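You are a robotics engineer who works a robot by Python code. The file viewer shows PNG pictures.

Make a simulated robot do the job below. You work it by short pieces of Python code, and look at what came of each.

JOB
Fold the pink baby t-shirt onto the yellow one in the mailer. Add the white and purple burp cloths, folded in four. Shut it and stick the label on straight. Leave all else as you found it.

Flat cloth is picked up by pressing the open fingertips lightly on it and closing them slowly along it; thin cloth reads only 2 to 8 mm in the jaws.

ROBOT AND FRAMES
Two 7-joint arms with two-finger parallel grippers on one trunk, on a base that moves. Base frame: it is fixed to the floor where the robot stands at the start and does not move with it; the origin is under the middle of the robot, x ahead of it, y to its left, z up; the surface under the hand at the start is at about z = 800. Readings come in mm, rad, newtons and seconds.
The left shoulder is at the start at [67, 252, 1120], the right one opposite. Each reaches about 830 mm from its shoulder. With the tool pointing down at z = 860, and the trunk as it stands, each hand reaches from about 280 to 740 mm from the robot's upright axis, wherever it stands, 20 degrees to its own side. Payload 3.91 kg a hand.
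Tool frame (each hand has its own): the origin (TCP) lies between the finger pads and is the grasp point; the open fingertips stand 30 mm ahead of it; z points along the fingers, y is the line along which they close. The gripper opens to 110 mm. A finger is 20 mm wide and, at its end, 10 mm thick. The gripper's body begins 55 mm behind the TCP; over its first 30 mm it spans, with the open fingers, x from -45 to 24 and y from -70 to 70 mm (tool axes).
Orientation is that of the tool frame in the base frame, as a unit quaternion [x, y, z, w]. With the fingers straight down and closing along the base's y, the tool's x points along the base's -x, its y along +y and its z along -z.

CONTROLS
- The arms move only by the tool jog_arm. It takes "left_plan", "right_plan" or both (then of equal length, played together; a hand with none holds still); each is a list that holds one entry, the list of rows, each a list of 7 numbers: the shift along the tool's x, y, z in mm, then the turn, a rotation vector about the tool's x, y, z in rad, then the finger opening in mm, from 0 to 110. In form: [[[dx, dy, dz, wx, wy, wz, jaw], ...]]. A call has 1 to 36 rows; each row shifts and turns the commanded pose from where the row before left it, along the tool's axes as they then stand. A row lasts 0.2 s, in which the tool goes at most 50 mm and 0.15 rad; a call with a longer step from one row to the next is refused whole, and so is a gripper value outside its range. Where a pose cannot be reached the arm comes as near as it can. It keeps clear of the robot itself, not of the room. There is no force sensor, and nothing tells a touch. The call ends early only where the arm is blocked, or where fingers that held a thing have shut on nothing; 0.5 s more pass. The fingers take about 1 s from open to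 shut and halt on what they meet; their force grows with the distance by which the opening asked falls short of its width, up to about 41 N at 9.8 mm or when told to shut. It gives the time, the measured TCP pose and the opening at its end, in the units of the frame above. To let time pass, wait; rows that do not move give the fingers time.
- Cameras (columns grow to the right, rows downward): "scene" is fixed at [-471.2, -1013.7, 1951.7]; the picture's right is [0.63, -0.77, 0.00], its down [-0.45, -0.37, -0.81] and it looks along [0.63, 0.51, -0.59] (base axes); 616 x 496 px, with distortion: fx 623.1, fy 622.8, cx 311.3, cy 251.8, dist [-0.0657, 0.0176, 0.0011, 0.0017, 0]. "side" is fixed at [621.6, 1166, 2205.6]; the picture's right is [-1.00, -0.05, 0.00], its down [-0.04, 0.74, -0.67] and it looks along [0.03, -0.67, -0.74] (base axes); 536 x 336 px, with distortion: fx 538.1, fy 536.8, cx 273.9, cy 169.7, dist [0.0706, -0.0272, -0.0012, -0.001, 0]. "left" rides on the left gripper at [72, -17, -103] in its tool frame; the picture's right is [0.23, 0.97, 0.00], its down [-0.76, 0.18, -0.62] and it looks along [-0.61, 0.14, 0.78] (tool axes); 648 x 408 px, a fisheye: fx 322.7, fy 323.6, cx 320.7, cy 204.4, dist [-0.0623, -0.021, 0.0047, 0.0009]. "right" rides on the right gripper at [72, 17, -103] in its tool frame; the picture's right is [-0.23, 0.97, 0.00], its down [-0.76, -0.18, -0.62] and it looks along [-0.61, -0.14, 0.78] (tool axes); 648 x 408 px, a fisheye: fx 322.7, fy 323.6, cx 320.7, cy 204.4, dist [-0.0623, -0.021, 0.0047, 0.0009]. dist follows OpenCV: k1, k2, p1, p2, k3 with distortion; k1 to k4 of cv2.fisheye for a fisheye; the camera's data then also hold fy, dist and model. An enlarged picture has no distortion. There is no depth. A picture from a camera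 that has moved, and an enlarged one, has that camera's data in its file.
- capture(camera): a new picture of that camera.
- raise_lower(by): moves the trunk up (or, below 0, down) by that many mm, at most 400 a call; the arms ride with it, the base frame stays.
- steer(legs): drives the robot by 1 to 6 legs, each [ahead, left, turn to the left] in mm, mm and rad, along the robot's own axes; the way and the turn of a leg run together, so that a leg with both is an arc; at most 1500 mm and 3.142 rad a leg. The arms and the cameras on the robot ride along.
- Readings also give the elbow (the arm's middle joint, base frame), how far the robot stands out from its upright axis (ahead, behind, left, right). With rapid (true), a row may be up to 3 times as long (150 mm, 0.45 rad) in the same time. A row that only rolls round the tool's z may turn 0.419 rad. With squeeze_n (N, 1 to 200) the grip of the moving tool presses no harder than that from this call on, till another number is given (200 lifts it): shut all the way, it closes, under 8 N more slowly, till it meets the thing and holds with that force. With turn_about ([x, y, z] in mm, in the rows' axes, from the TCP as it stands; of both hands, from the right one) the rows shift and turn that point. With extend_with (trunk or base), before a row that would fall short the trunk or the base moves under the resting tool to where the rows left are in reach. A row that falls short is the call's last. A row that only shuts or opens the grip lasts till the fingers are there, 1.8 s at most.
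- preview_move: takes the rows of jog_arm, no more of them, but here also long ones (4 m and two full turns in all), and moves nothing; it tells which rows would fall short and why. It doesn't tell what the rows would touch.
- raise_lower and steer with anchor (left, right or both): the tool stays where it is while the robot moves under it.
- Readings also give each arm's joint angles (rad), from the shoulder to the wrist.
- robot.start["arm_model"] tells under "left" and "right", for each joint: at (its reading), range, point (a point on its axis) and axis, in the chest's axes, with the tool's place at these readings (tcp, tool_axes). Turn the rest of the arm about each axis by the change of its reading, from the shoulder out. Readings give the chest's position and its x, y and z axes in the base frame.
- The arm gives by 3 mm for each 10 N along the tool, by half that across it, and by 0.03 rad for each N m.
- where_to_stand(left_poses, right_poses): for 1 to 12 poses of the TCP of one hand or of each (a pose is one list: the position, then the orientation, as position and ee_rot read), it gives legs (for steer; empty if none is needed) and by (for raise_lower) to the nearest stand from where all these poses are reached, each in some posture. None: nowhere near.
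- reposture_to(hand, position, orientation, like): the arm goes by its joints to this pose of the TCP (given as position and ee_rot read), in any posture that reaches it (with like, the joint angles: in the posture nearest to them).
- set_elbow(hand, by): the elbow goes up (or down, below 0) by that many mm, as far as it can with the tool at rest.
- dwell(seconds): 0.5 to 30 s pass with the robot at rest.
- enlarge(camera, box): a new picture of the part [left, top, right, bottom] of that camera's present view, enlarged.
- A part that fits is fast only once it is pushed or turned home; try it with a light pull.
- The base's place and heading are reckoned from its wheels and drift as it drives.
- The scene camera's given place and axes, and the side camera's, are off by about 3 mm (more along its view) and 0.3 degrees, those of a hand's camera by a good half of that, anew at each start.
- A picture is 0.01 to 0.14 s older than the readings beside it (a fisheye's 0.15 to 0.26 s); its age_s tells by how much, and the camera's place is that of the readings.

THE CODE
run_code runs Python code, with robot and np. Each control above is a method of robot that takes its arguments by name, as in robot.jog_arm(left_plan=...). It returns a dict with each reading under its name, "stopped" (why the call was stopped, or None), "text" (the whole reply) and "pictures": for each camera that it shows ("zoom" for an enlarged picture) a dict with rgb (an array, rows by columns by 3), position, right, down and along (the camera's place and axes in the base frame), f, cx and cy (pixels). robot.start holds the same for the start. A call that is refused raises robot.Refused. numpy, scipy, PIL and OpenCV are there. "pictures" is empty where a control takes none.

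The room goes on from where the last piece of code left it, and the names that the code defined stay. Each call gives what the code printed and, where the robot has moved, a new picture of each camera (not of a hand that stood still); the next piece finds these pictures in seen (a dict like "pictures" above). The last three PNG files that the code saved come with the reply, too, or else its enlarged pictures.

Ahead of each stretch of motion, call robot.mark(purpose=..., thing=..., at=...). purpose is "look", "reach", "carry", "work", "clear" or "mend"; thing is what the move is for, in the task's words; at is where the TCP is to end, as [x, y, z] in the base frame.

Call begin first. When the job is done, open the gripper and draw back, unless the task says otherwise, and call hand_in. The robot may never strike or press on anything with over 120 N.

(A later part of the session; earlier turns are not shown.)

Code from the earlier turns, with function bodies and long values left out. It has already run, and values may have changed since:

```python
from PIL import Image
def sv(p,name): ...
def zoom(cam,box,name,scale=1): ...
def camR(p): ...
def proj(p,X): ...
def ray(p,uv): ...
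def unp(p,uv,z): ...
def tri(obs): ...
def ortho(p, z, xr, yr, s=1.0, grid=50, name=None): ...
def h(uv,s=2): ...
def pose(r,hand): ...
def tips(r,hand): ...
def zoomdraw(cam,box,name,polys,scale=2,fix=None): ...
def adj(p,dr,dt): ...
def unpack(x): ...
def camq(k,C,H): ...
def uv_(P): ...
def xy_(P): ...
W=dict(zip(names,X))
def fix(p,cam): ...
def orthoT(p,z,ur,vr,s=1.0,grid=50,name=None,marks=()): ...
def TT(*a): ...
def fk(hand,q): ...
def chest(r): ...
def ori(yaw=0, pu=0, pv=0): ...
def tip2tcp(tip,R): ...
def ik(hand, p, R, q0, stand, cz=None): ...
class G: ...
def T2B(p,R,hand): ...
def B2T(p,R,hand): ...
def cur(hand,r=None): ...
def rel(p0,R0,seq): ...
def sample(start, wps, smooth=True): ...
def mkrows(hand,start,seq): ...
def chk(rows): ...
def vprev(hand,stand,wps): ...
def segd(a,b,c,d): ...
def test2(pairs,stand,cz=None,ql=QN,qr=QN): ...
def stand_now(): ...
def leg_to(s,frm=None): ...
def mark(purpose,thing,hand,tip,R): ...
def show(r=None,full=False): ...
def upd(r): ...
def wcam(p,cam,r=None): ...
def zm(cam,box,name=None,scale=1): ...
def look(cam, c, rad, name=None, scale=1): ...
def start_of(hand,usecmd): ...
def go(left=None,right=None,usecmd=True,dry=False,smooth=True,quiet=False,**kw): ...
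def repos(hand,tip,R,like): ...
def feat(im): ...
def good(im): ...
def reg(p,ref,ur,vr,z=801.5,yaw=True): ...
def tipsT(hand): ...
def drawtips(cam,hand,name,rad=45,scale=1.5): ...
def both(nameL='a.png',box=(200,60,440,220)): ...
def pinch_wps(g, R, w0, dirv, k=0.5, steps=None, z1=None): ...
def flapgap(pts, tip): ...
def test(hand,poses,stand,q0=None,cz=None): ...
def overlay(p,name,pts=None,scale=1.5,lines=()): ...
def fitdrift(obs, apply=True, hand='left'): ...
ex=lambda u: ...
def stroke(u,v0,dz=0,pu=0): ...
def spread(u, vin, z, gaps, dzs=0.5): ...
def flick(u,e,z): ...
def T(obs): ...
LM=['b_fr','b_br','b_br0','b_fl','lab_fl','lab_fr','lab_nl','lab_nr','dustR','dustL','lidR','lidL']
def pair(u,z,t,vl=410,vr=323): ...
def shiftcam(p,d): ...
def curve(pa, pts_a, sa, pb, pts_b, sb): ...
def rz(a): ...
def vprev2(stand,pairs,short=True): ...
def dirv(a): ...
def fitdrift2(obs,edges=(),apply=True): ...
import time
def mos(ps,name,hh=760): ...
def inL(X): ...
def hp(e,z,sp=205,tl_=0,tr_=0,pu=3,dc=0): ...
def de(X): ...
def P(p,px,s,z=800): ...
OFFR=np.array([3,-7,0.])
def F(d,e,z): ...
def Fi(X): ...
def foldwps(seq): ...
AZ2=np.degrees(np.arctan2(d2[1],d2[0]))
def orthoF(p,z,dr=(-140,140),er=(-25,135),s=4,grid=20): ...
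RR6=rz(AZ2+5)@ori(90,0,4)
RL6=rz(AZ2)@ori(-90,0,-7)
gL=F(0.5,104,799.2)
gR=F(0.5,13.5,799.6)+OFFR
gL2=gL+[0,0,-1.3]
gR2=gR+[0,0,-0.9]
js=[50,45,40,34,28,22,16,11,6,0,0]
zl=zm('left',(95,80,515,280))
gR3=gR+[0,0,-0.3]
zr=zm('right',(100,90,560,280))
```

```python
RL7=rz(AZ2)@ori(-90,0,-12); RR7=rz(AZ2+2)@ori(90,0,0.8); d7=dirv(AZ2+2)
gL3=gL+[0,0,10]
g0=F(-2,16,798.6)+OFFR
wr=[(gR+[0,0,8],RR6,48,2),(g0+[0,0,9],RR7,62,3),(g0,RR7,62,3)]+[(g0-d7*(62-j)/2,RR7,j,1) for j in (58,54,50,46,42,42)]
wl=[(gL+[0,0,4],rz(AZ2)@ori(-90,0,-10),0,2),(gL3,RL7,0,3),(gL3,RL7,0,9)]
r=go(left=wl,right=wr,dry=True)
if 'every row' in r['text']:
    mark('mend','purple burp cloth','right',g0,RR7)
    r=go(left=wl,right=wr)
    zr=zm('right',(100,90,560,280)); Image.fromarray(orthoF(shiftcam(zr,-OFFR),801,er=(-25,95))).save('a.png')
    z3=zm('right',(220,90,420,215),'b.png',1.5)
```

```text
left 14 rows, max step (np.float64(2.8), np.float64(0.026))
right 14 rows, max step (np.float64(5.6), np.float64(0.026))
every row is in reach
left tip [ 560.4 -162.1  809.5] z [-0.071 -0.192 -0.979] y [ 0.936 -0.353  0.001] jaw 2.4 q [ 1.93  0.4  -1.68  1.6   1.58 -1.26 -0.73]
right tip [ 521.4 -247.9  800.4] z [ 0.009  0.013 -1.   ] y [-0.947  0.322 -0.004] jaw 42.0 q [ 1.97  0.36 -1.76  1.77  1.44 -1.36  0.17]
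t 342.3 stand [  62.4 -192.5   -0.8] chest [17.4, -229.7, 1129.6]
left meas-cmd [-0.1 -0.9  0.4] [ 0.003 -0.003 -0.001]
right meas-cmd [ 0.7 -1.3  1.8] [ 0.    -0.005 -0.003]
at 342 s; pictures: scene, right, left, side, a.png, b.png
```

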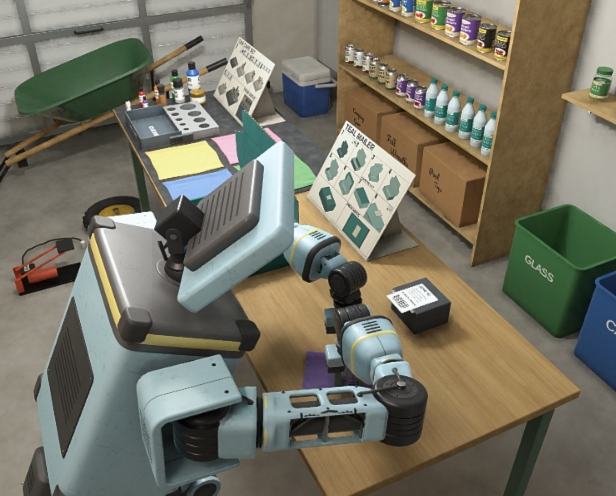

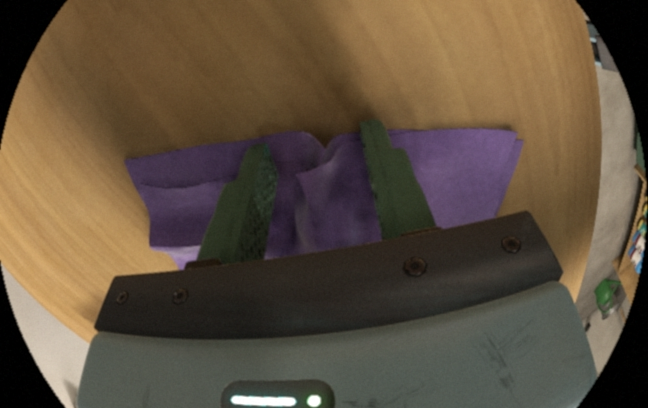

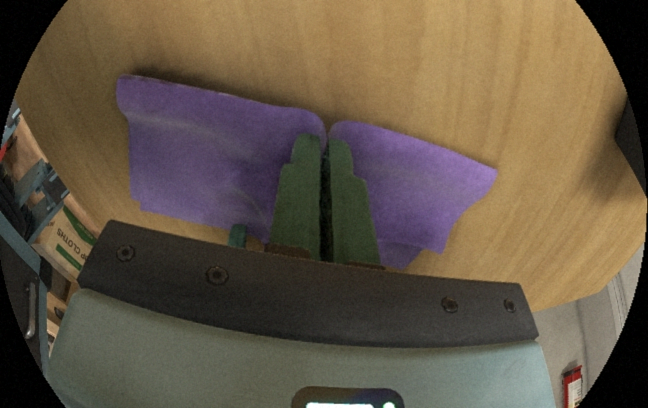

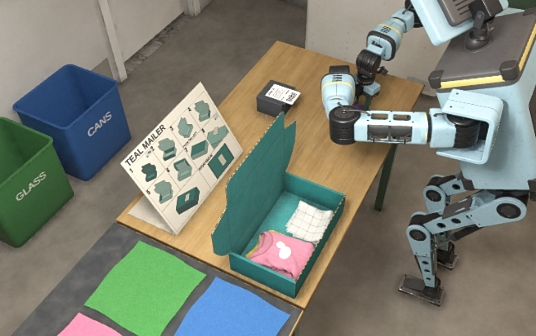

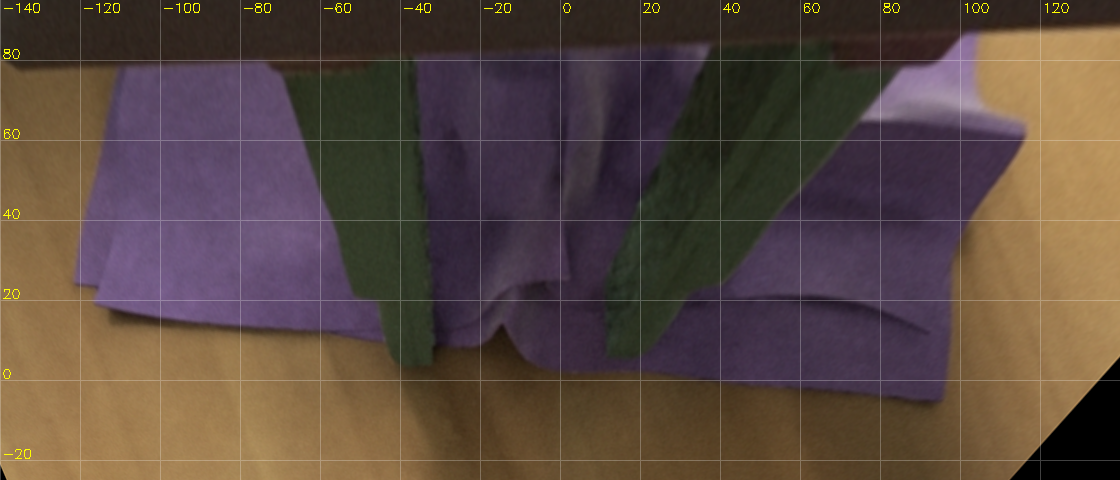

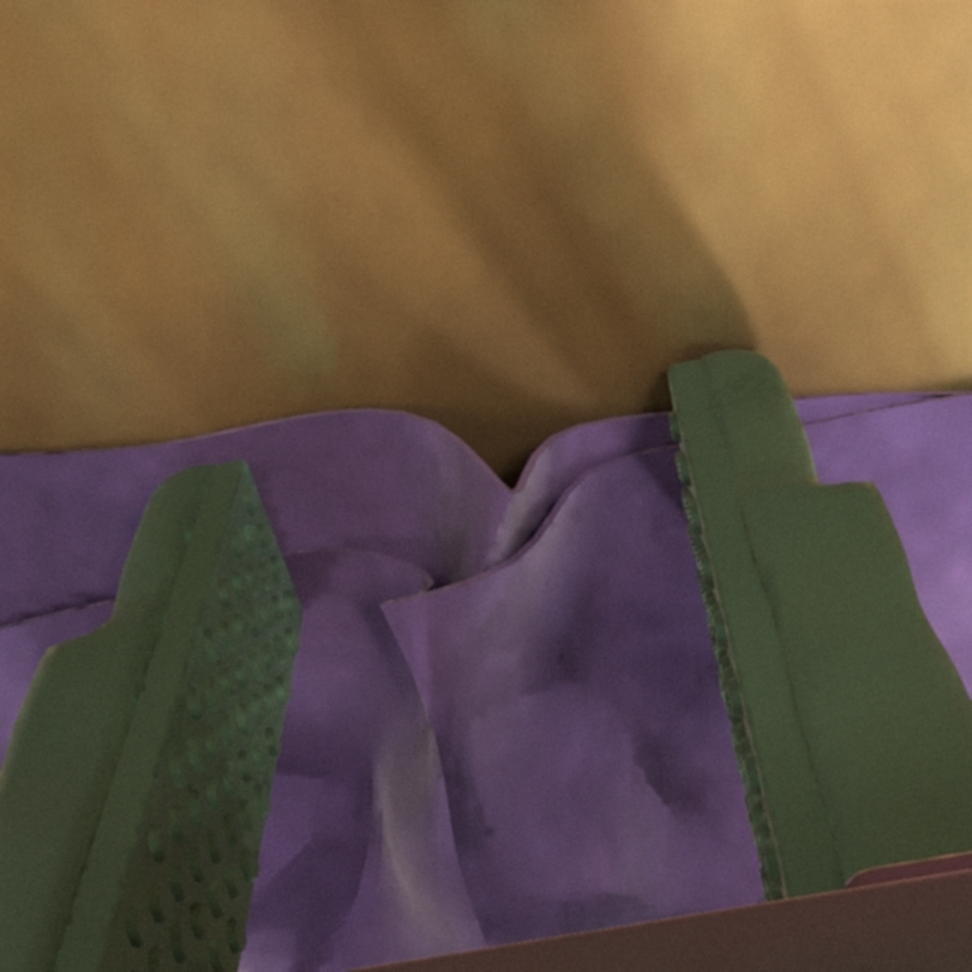

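```python
t0,_,_=start_of('right',True)
js=(37,32,27,22,17,12,7,0,0)
wr=[(t0+d7*(42-max(j,3))*0.2,RR7,j,1) for j in js]
gR4=wr[-1][0]
mark('reach','purple burp cloth','right',gR4,RR7)
r=go(right=wr)
z3=zm('right',(220,90,420,215),'b.png',1.2)
if r['right_grip_width']>2.0:
    RL8=rz(AZ2)@ori(-90,0,-7); RR8=rz(AZ2)@ori(90,0,4)
    mark('work','purple burp cloth','left',F(-1,104,880),RL8)
    r=go(left=[(F(-1,104,880),RL8,0,5)],right=[(F(-1,15,870)+OFFR,RR8,0,5)])
    zl=zm('left',(170,20,470,240)); zr=zm('right',(170,20,470,240)); mos([zl,zr],'c.png',778)
```

```text
left tip [ 560.2 -162.1  809.6] z [-0.071 -0.192 -0.979] y [ 0.936 -0.353  0.001] jaw 2.4 q [ 1.93  0.4  -1.68  1.6   1.58 -1.26 -0.73]
right tip [ 527.1 -249.6  800.1] z [ 0.002  0.014 -1.   ] y [-0.948  0.318  0.003] jaw 2.9 q [ 1.97  0.36 -1.76  1.74  1.44 -1.36  0.14]
t 349.1 stand [  62.4 -192.5   -0.8] chest [17.2, -229.5, 1129.6]
right meas-cmd [-0.9 -0.6  1.5] [0.001 0.002 0.002]
left tip [ 558.9 -161.4  879.9] z [-0.043 -0.12  -0.992] y [ 0.936 -0.353  0.002] jaw 2.4 q [ 2.07  0.39 -1.64  1.66  1.64 -1.4  -0.66]
right tip [ 530.2 -252.1  870.6] z [ 0.018  0.064 -0.998] y [-0.937  0.35   0.005] jaw 2.9 q [ 2.07  0.42 -1.67  1.82  1.55 -1.41  0.17]
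t 350.7 stand [  62.5 -192.5   -0.8] chest [17.6, -229.6, 1130.3]
left meas-cmd [-0.1 -0.4 -0.1] [-0.006  0.    -0.001]
right meas-cmd [-0.3 -1.   0.6] [-0.001  0.006  0.002]
[(1.201, 778), (1.201, 778)]
at 351 s; pictures: scene, right, left, side, b.png, c.png
```

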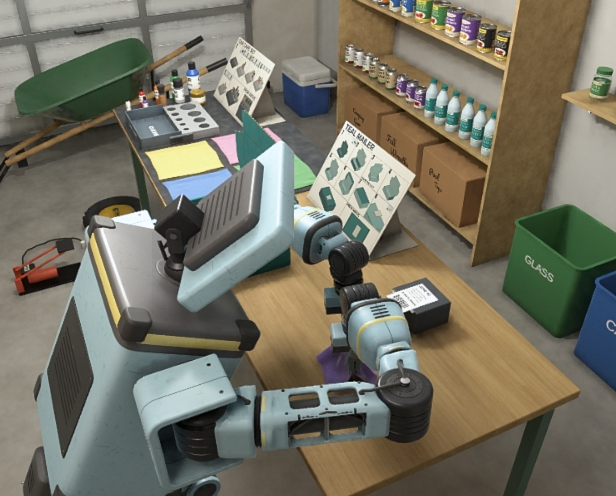

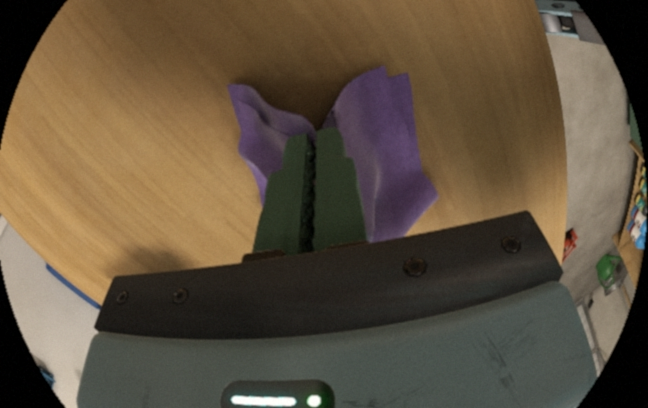

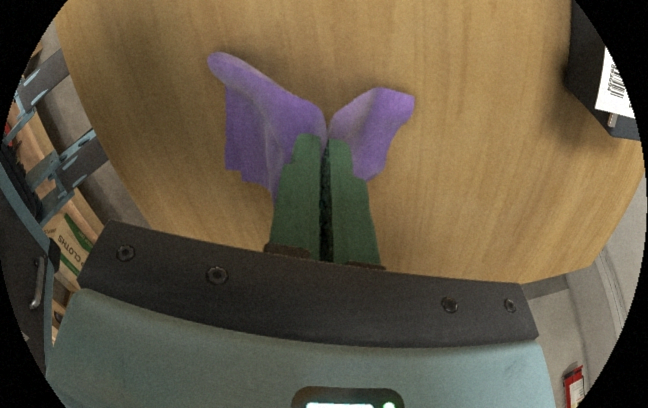

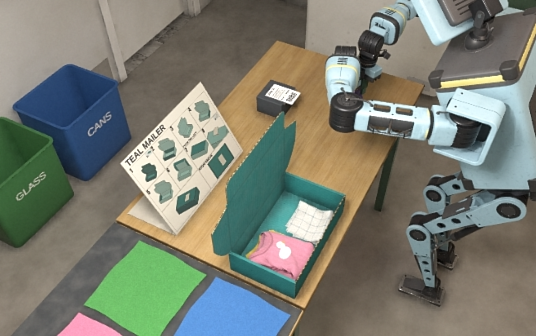

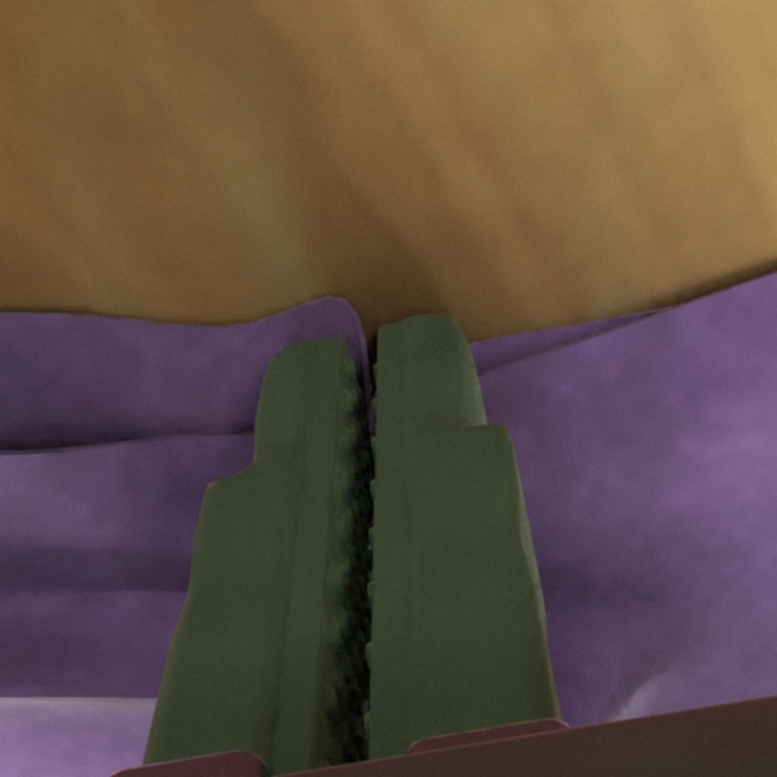

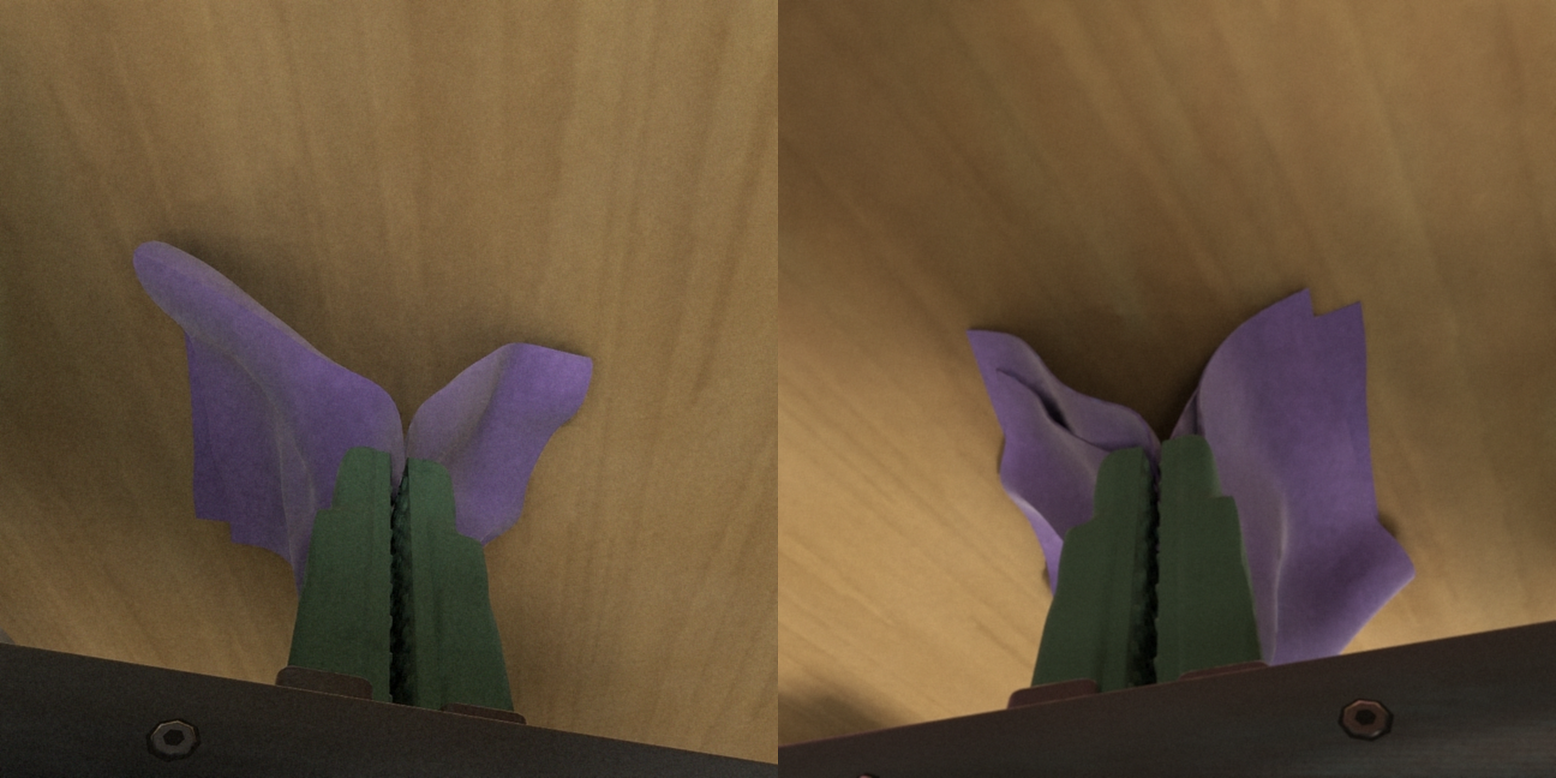

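```python
def pairP(c,az,z,t=0,sp=89,dz=-8,tl_=-5,tr_=6):
    c=np.array([c[0],c[1],z],float); e=dirv(az+90)
    return (c+sp/2*e,rz(az)@ori(-90,t,tl_)),(c-sp/2*e+[5,-7,dz],rz(az)@ori(90,t,tr_))
c0=F(-1,59.5,0)
wl=[];wr=[]
for c,az,z,n in [(c0,AZ2,925,3),((515,-130),-10,985,4),((480,-45),0,1025,4)]:
    (a_,Ra),(b_,Rb)=pairP(c,az,z); wl.append((a_,Ra,0,n)); wr.append((b_,Rb,0,n))
r=go(left=wl,right=wr,dry=True)
if 'every row' in r['text']:
    mark('work','purple burp cloth','left',wl[-1][0],wl[-1][1])
    r=go(left=wl,right=wr); time.sleep(1)
    zl=zm('left',(215,20,425,230)); zr=zm('right',(215,20,425,230)); mos([zl,zr],'c.png',778)
    s1=look('scene',(480,-45,975),90,'a.png',1.5)
```

```text
left 11 rows, max step (np.float64(31.2), np.float64(0.046))
right 11 rows, max step (np.float64(28.2), np.float64(0.046))
every row is in reach
left tip [ 479.7   -0.8 1024.8] z [-0.002 -0.086 -0.996] y [ 1.    -0.003 -0.002] jaw 2.4 q [ 2.34  0.9  -1.5   2.1   1.9  -1.65 -0.32]
right tip [ 485.1  -96.3 1017. ] z [ 0.001  0.103 -0.995] y [-1.     0.001 -0.001] jaw 2.9 q [ 2.28  0.   -1.46  1.55  1.78 -1.58 -0.02]
t 354.3 stand [  62.4 -192.5   -0.8] chest [17.6, -229.6, 1129.9]
left meas-cmd [-0.2 -0.4 -0.2] [ 0.001  0.002 -0.003]
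right meas-cmd [ 0.   0.2 -0. ] [-0.001 -0.001 -0.001]
[(1.201, 778), (1.201, 778)]
at 355 s; pictures: scene, right, left, side, c.png, a.png
```

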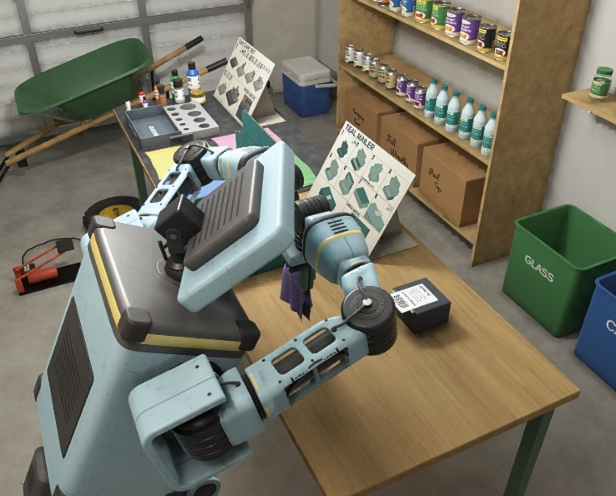

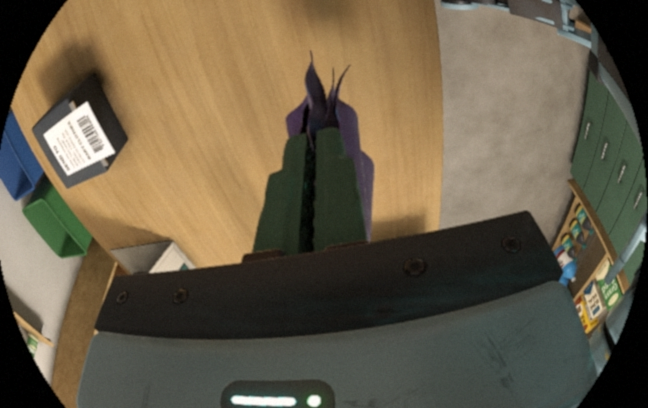

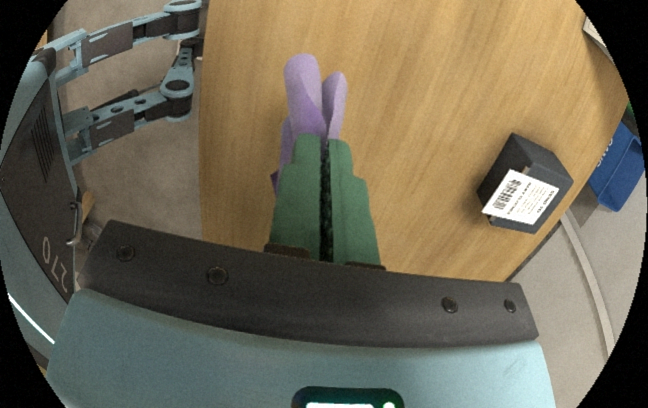

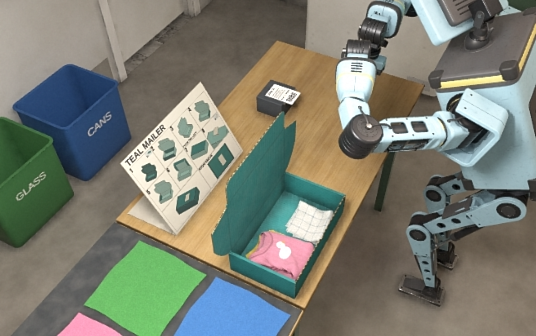

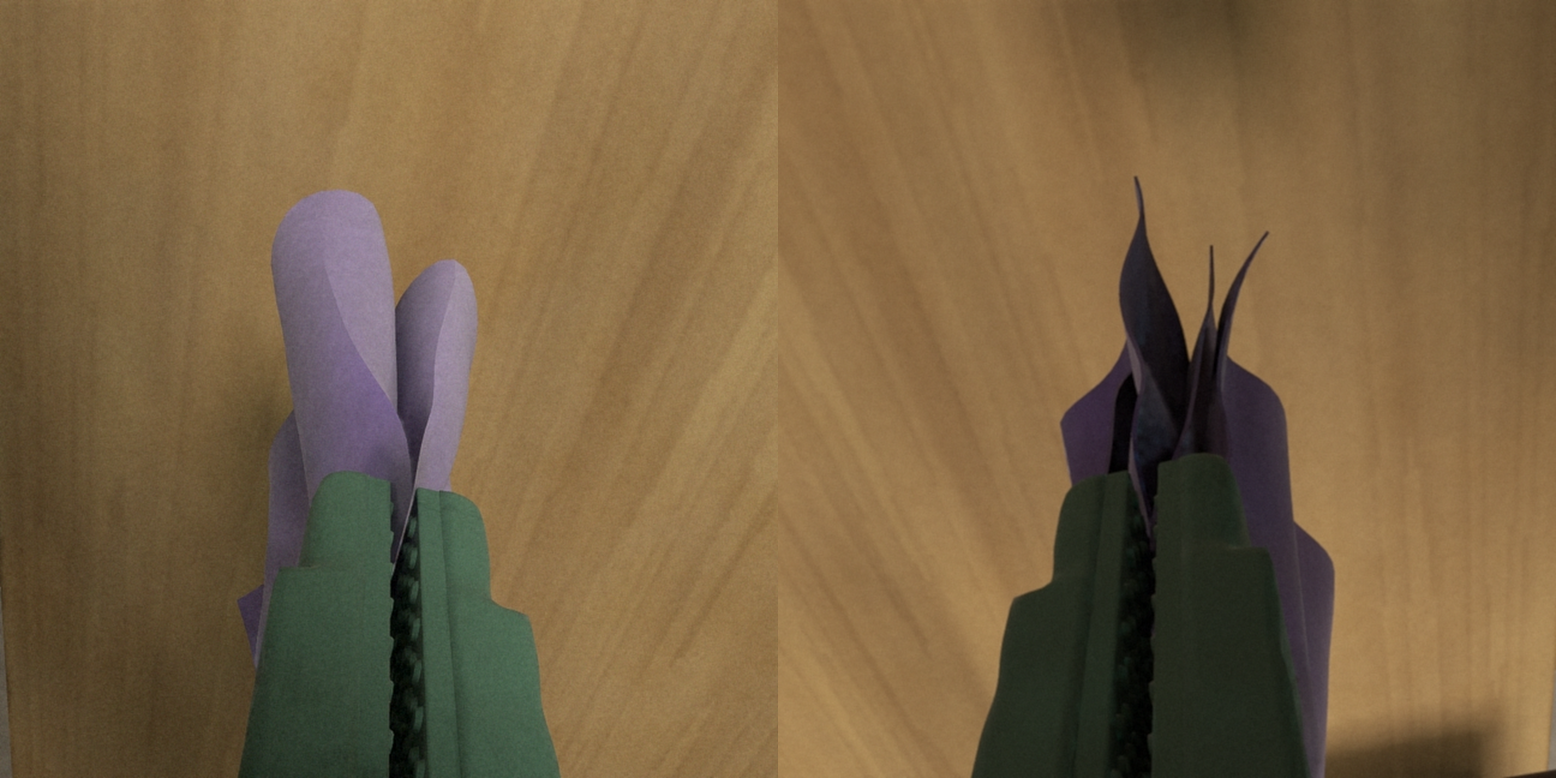

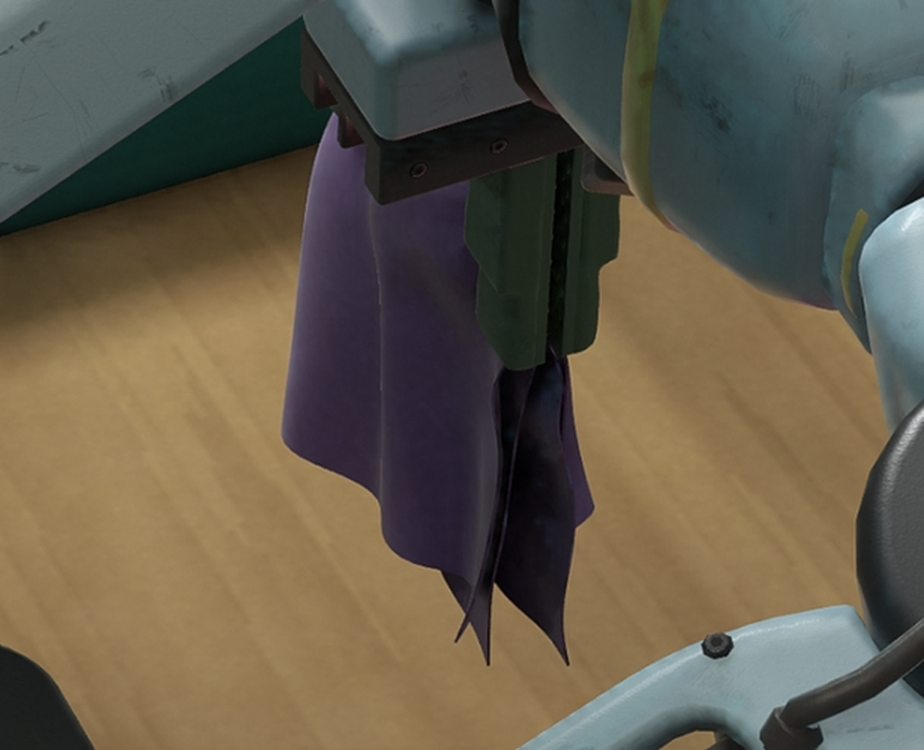

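```python
ZR=shiftcam(zr,(-5,7,0))
low=[]
for n,a_,b_ in [('B',(358,177),(568,665)),('D',(434,246),(489,665)),('A',(490,232),(456,642))]:
    X,res=T([(ZR,h(a_,1.201)),(s1,h(b_,1.5))]); low.append(X[2]); print(n,X,res)
X,res=T([(zl,h((280,225),1.201)),(s1,h((283,440),1.5))]); print('fold near',X,res); low.append(X[2])
if min(low)>900:
    robot.mark(purpose='carry',thing='purple burp cloth',at=[float(x) for x in np.round(xy_(np.array([425,410,850.])),1)])
    r=upd(robot.steer(legs=[leg_to((70,215,0))])); G.cmd={k:(*pose(r,k),v[2]) for k,v in G.cmd.items()}
    show(r)
    pl=wcam(robot.capture(camera='left')['pictures']['left'],'left'); pr=wcam(robot.capture(camera='right')['pictures']['right'],'right')
    overlay(pl,'a.png',LM,2); overlay(pr,'b.png',LM,2)
```

```text
B [ 480. -111.  920.] [1. 1.]
D [468. -89. 907.] [1.2 1.2]
A [455. -96. 926.] [1.3 1.3]
fold near [451.   4. 918.] [0.2 0.2]
left tip [ 475.   440.9 1024.7] z [ 0.001 -0.087 -0.996] y [ 0.999  0.032 -0.002] jaw 2.4 q [ 2.34  0.9  -1.5   2.1   1.9  -1.65 -0.32]
right tip [ 483.6  345.4 1017. ] z [-0.002  0.104 -0.995] y [-0.999 -0.033 -0.001] jaw 2.9 q [ 2.28  0.   -1.46  1.55  1.78 -1.58 -0.02]
t 359.4 stand [ 61.  235.6   1. ] chest [203.9, 157.0, 1129.9]
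at 360 s; pictures: scene, right, left, side, a.png, b.png
```

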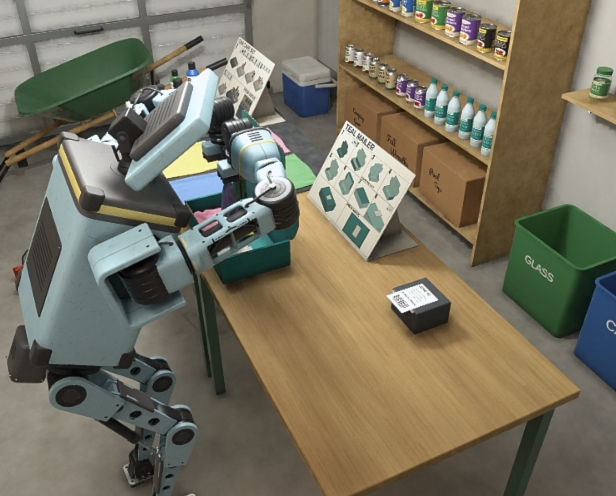

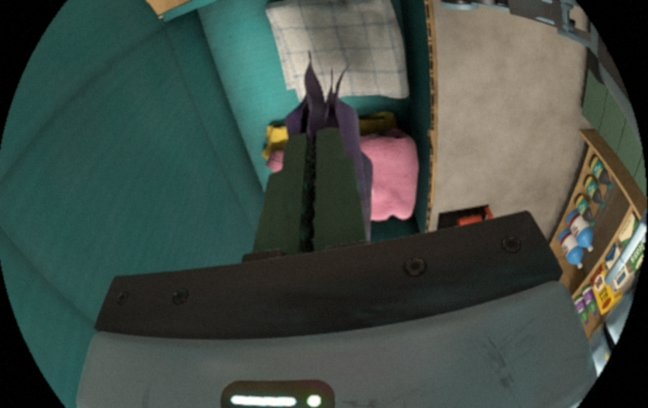

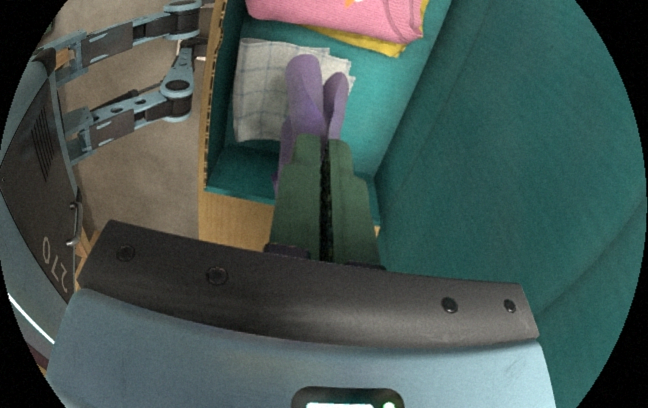

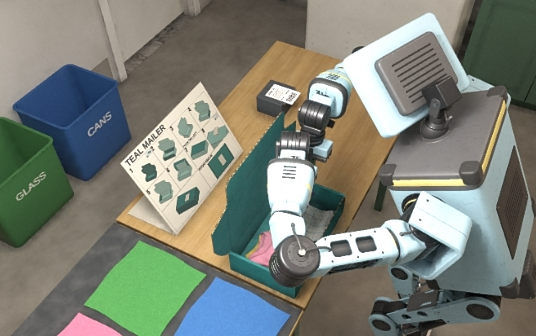

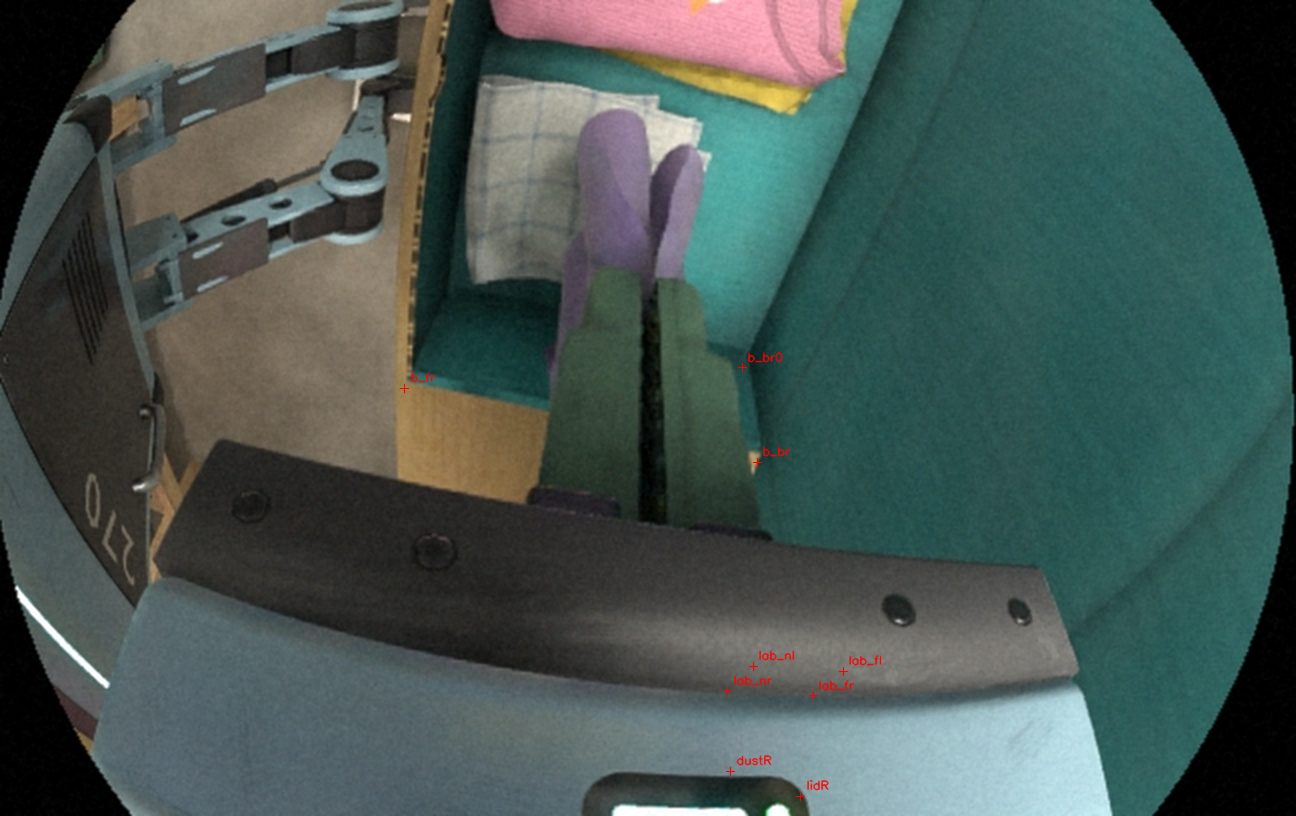

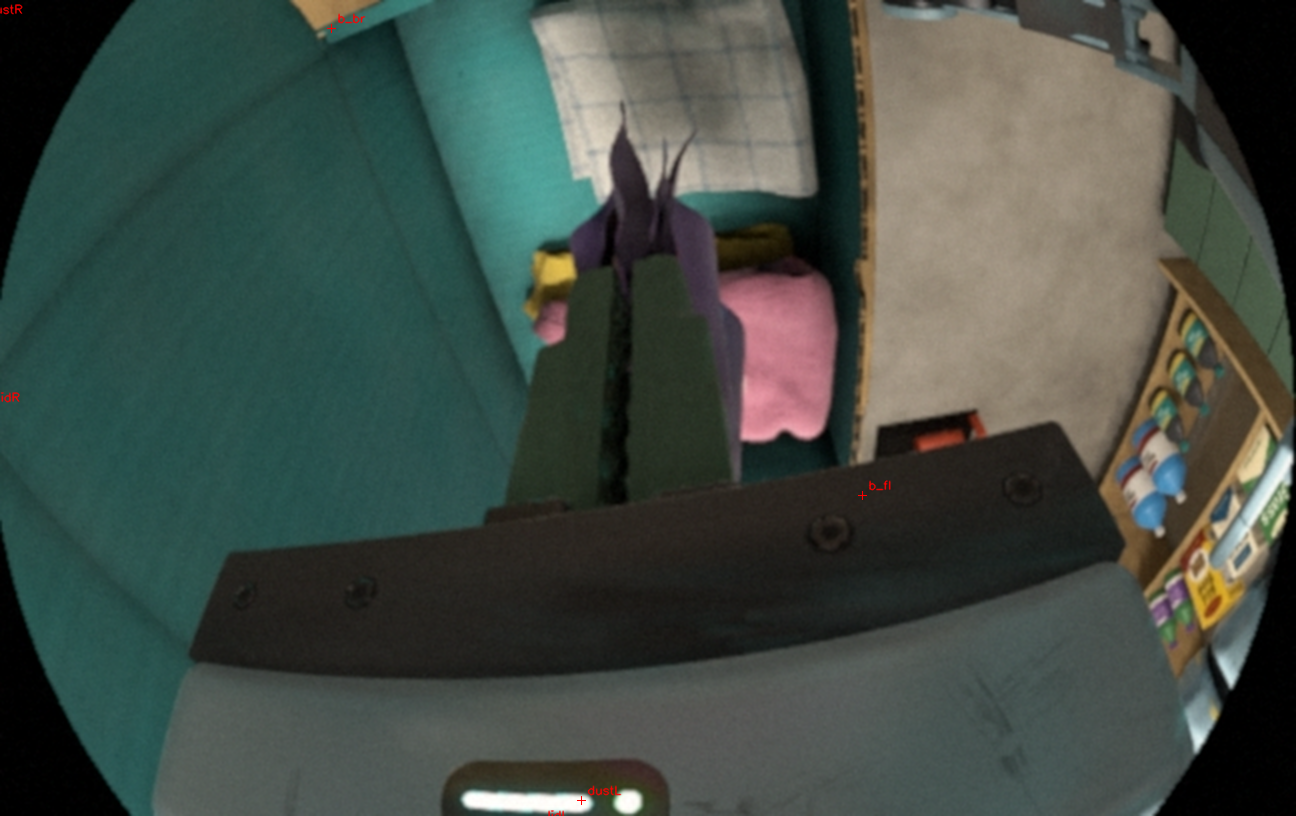

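```python
W['wc1']=xy_(np.array([483,430,804.])); W['wc2']=xy_(np.array([511,421,804.])); W['wc3']=xy_(np.array([521,404,804.]))
fitdrift2([(pl,'b_fr',(409,384),2),(pl,'b_br',(760,451),2),(pl,'wc1',(659,96),2),(pl,'wc2',(701,120),2),(pl,'wc3',(711,154),2)])
show(); S=tuple(stand_now())
def pairB(u,z,t,vl=410,dz=-6):
    return (np.array([u,vl,z],float),ori(-90,t,-4)),(np.array([u+6,vl-95,z+dz],float),ori(90,t,6))
pathP=[(505,1005,12,-8,3),(532,945,24,-8,3),(534,915,25,-8,2),(495,893,18,-7,2),(455,875,10,-5,2),(434,848,4,-3,2),(425,822,0,0,3)]
wl=[];wr=[]
for u,z,t,dz,n in pathP:
    (a_,Ra),(b_,Rb)=pairB(u,z,t,dz=dz); wl.append((a_,Ra,0,n)); wr.append((b_,Rb,0,n))
r=go(left=wl,right=wr,dry=True)
for (t,R,_,_) in wr: print(t,[ (t+R@np.array(x)).round(0) for x in [(24,70,-85),(24,-70,-85),(72,17,-133)]])
```

```text
corr [-10.33  -5.54   2.27  -8.37] res [-0.8 -0.8  1.4  0.9 -0.9 -0.1  0.6  1.3 -0.3 -0.7  1.1]
D [12.7206 -3.9469  0.0091]
left tip [ 476.4  436.8 1024.7] z [-0.001 -0.087 -0.996] y [ 1.     0.015 -0.002] jaw 2.4 q [ 2.34  0.9  -1.5   2.1   1.9  -1.65 -0.32]
right tip [ 483.5  341.1 1017. ] z [-0.     0.104 -0.995] y [-1.    -0.016 -0.001] jaw 2.9 q [ 2.28  0.   -1.46  1.55  1.78 -1.58 -0.02]
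t 359.4 stand [ 59.1 238.4   0.1] chest [203.9, 157.0, 1129.9]
left 17 rows, max step (np.float64(25.1), np.float64(0.071))
right 17 rows, max step (np.float64(25.1), np.float64(0.07))
every row is in reach
[511. 315. 997.] [array([ 425.,  284., 1063.]), array([ 562.,  281., 1092.]), array([ 467.,  230., 1115.])]
[538. 315. 937.] [array([439., 286., 983.]), array([ 567.,  280., 1040.]), array([ 468.,  231., 1043.])]
[540. 315. 907.] [array([441., 286., 952.]), array([ 568.,  280., 1011.]), array([ 468.,  232., 1012.])]
[501. 315. 886.] [array([408., 285., 942.]), array([541., 280., 985.]), array([444., 231., 999.])]
[461. 315. 870.] [array([377., 284., 939.]), array([515., 281., 963.]), array([421., 230., 990.])]
[440. 315. 845.] [array([364., 283., 922.]), array([504., 282., 932.]), array([414., 230., 968.])]
[431. 315. 822.] [array([361., 282., 904.]), array([501., 282., 904.]), array([414., 229., 947.])]
at 360 s; pictures: scene, side
```

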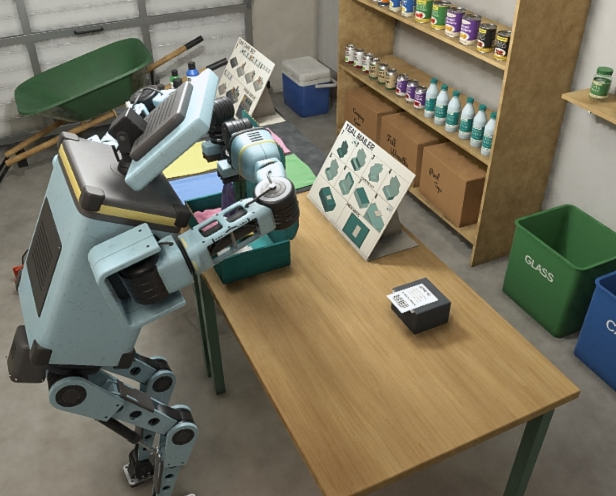

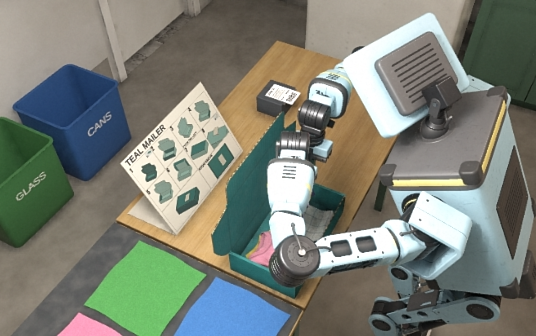

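```python
mark('carry','purple burp cloth','left',wl[-1][0],wl[-1][1])
r=go(left=wl[:5],right=wr[:5])
zl=zm('left',(230,20,490,240)); zr=zm('right',(150,10,410,230)); mos([zl,zr],'c.png',778)
```

```text
left tip [454.5 409.6 874.3] z [ 0.174 -0.071 -0.982] y [0.985 0.011 0.174] jaw 2.4 q [ 2.1   0.88 -1.72  2.37  1.33 -1.38 -0.05]
right tip [460.8 314.9 869.1] z [ 0.178  0.105 -0.978] y [-0.984  0.022 -0.176] jaw 2.9 q [ 2.11  0.08 -1.72  1.88  1.37 -1.36  0.28]
t 363.8 stand [ 59.1 238.6   0.1] chest [204.0, 157.4, 1129.3]
left meas-cmd [-0.5 -0.3 -0.7] [-0.002 -0.001 -0.001]
right meas-cmd [-0.4 -0.1 -0.9] [ 0.003 -0.004 -0.004]
[(1.201, 778), (1.201, 778)]
at 364 s; pictures: scene, right, left, side, c.png
```

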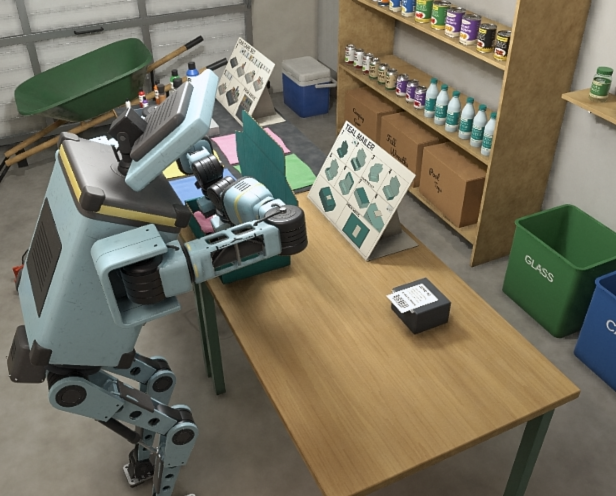

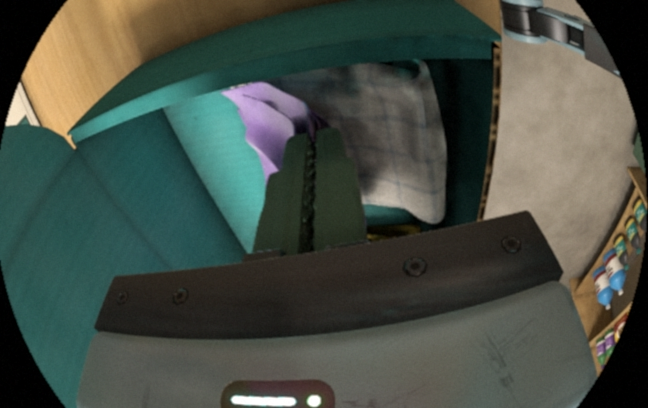

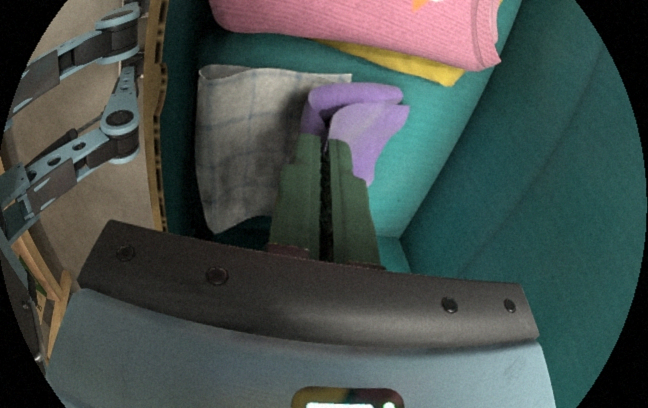

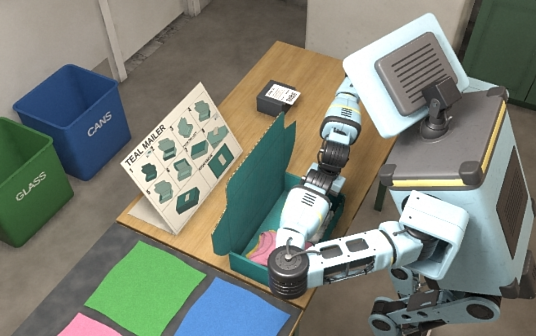

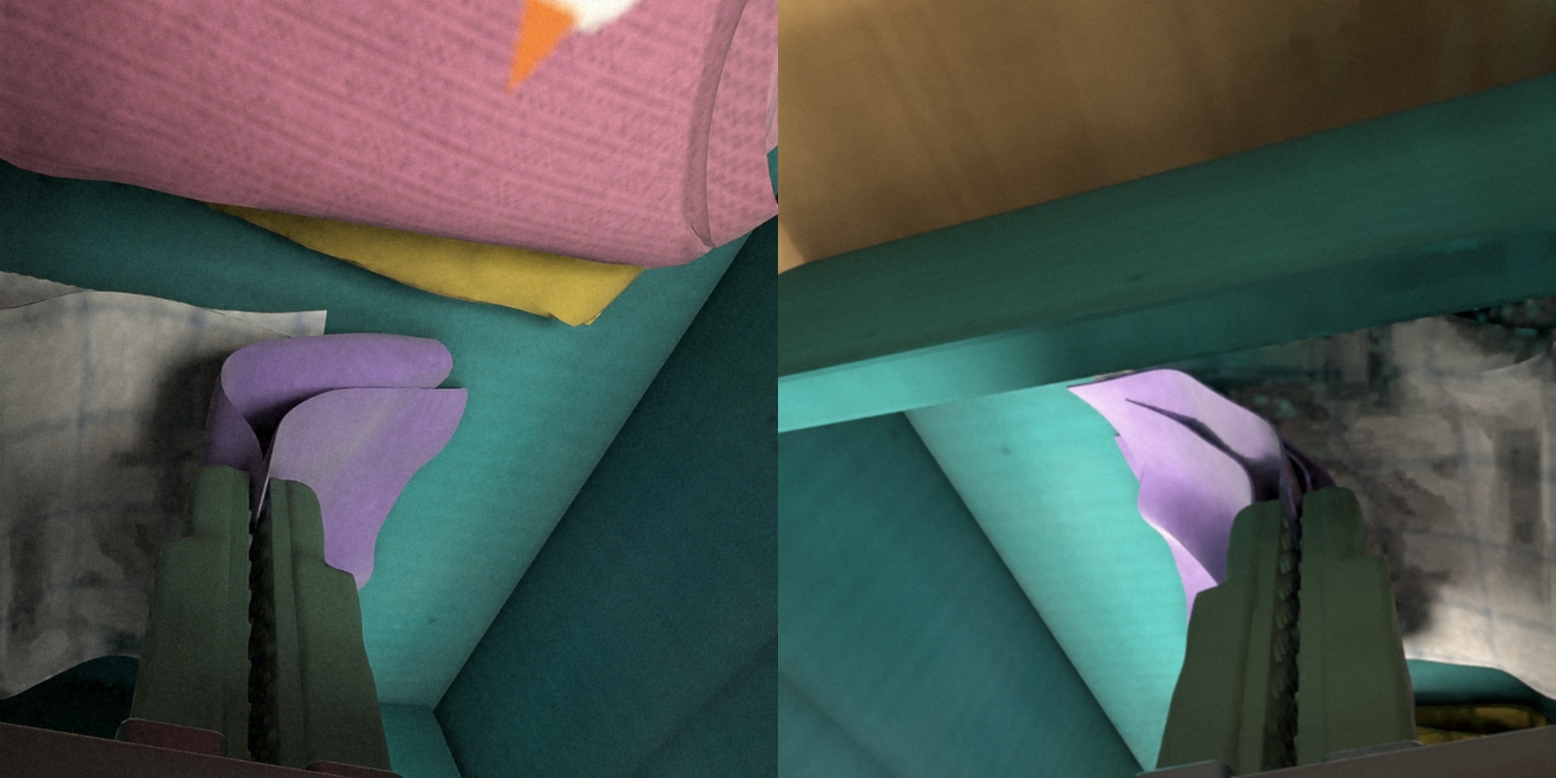

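```python
r=go(left=wl[5:],right=wr[5:])
zl=zm('left',(250,20,540,260)); zr=zm('right',(110,20,400,260)); mos([zl,zr],'c.png',778)
```

```text
left tip [424.7 409.1 821.7] z [-0.003 -0.072 -0.997] y [ 1.     0.001 -0.003] jaw 2.4 q [ 1.99  0.86 -1.77  2.31  1.37 -1.34 -0.1 ]
right tip [431.1 314.9 821.5] z [ 0.002  0.103 -0.995] y [-1.    -0.003 -0.002] jaw 2.9 q [ 1.99  0.08 -1.74  1.83  1.43 -1.32  0.2 ]
t 365.4 stand [ 59.1 238.6   0.1] chest [203.9, 157.7, 1129.3]
left meas-cmd [-0.2 -0.9 -0.3] [-0.002  0.003  0.001]
right meas-cmd [ 0.  -0.1 -0.5] [-0.001 -0.002  0.003]
[(1.201, 778), (1.201, 778)]
at 365 s; pictures: scene, right, left, side, c.png
```

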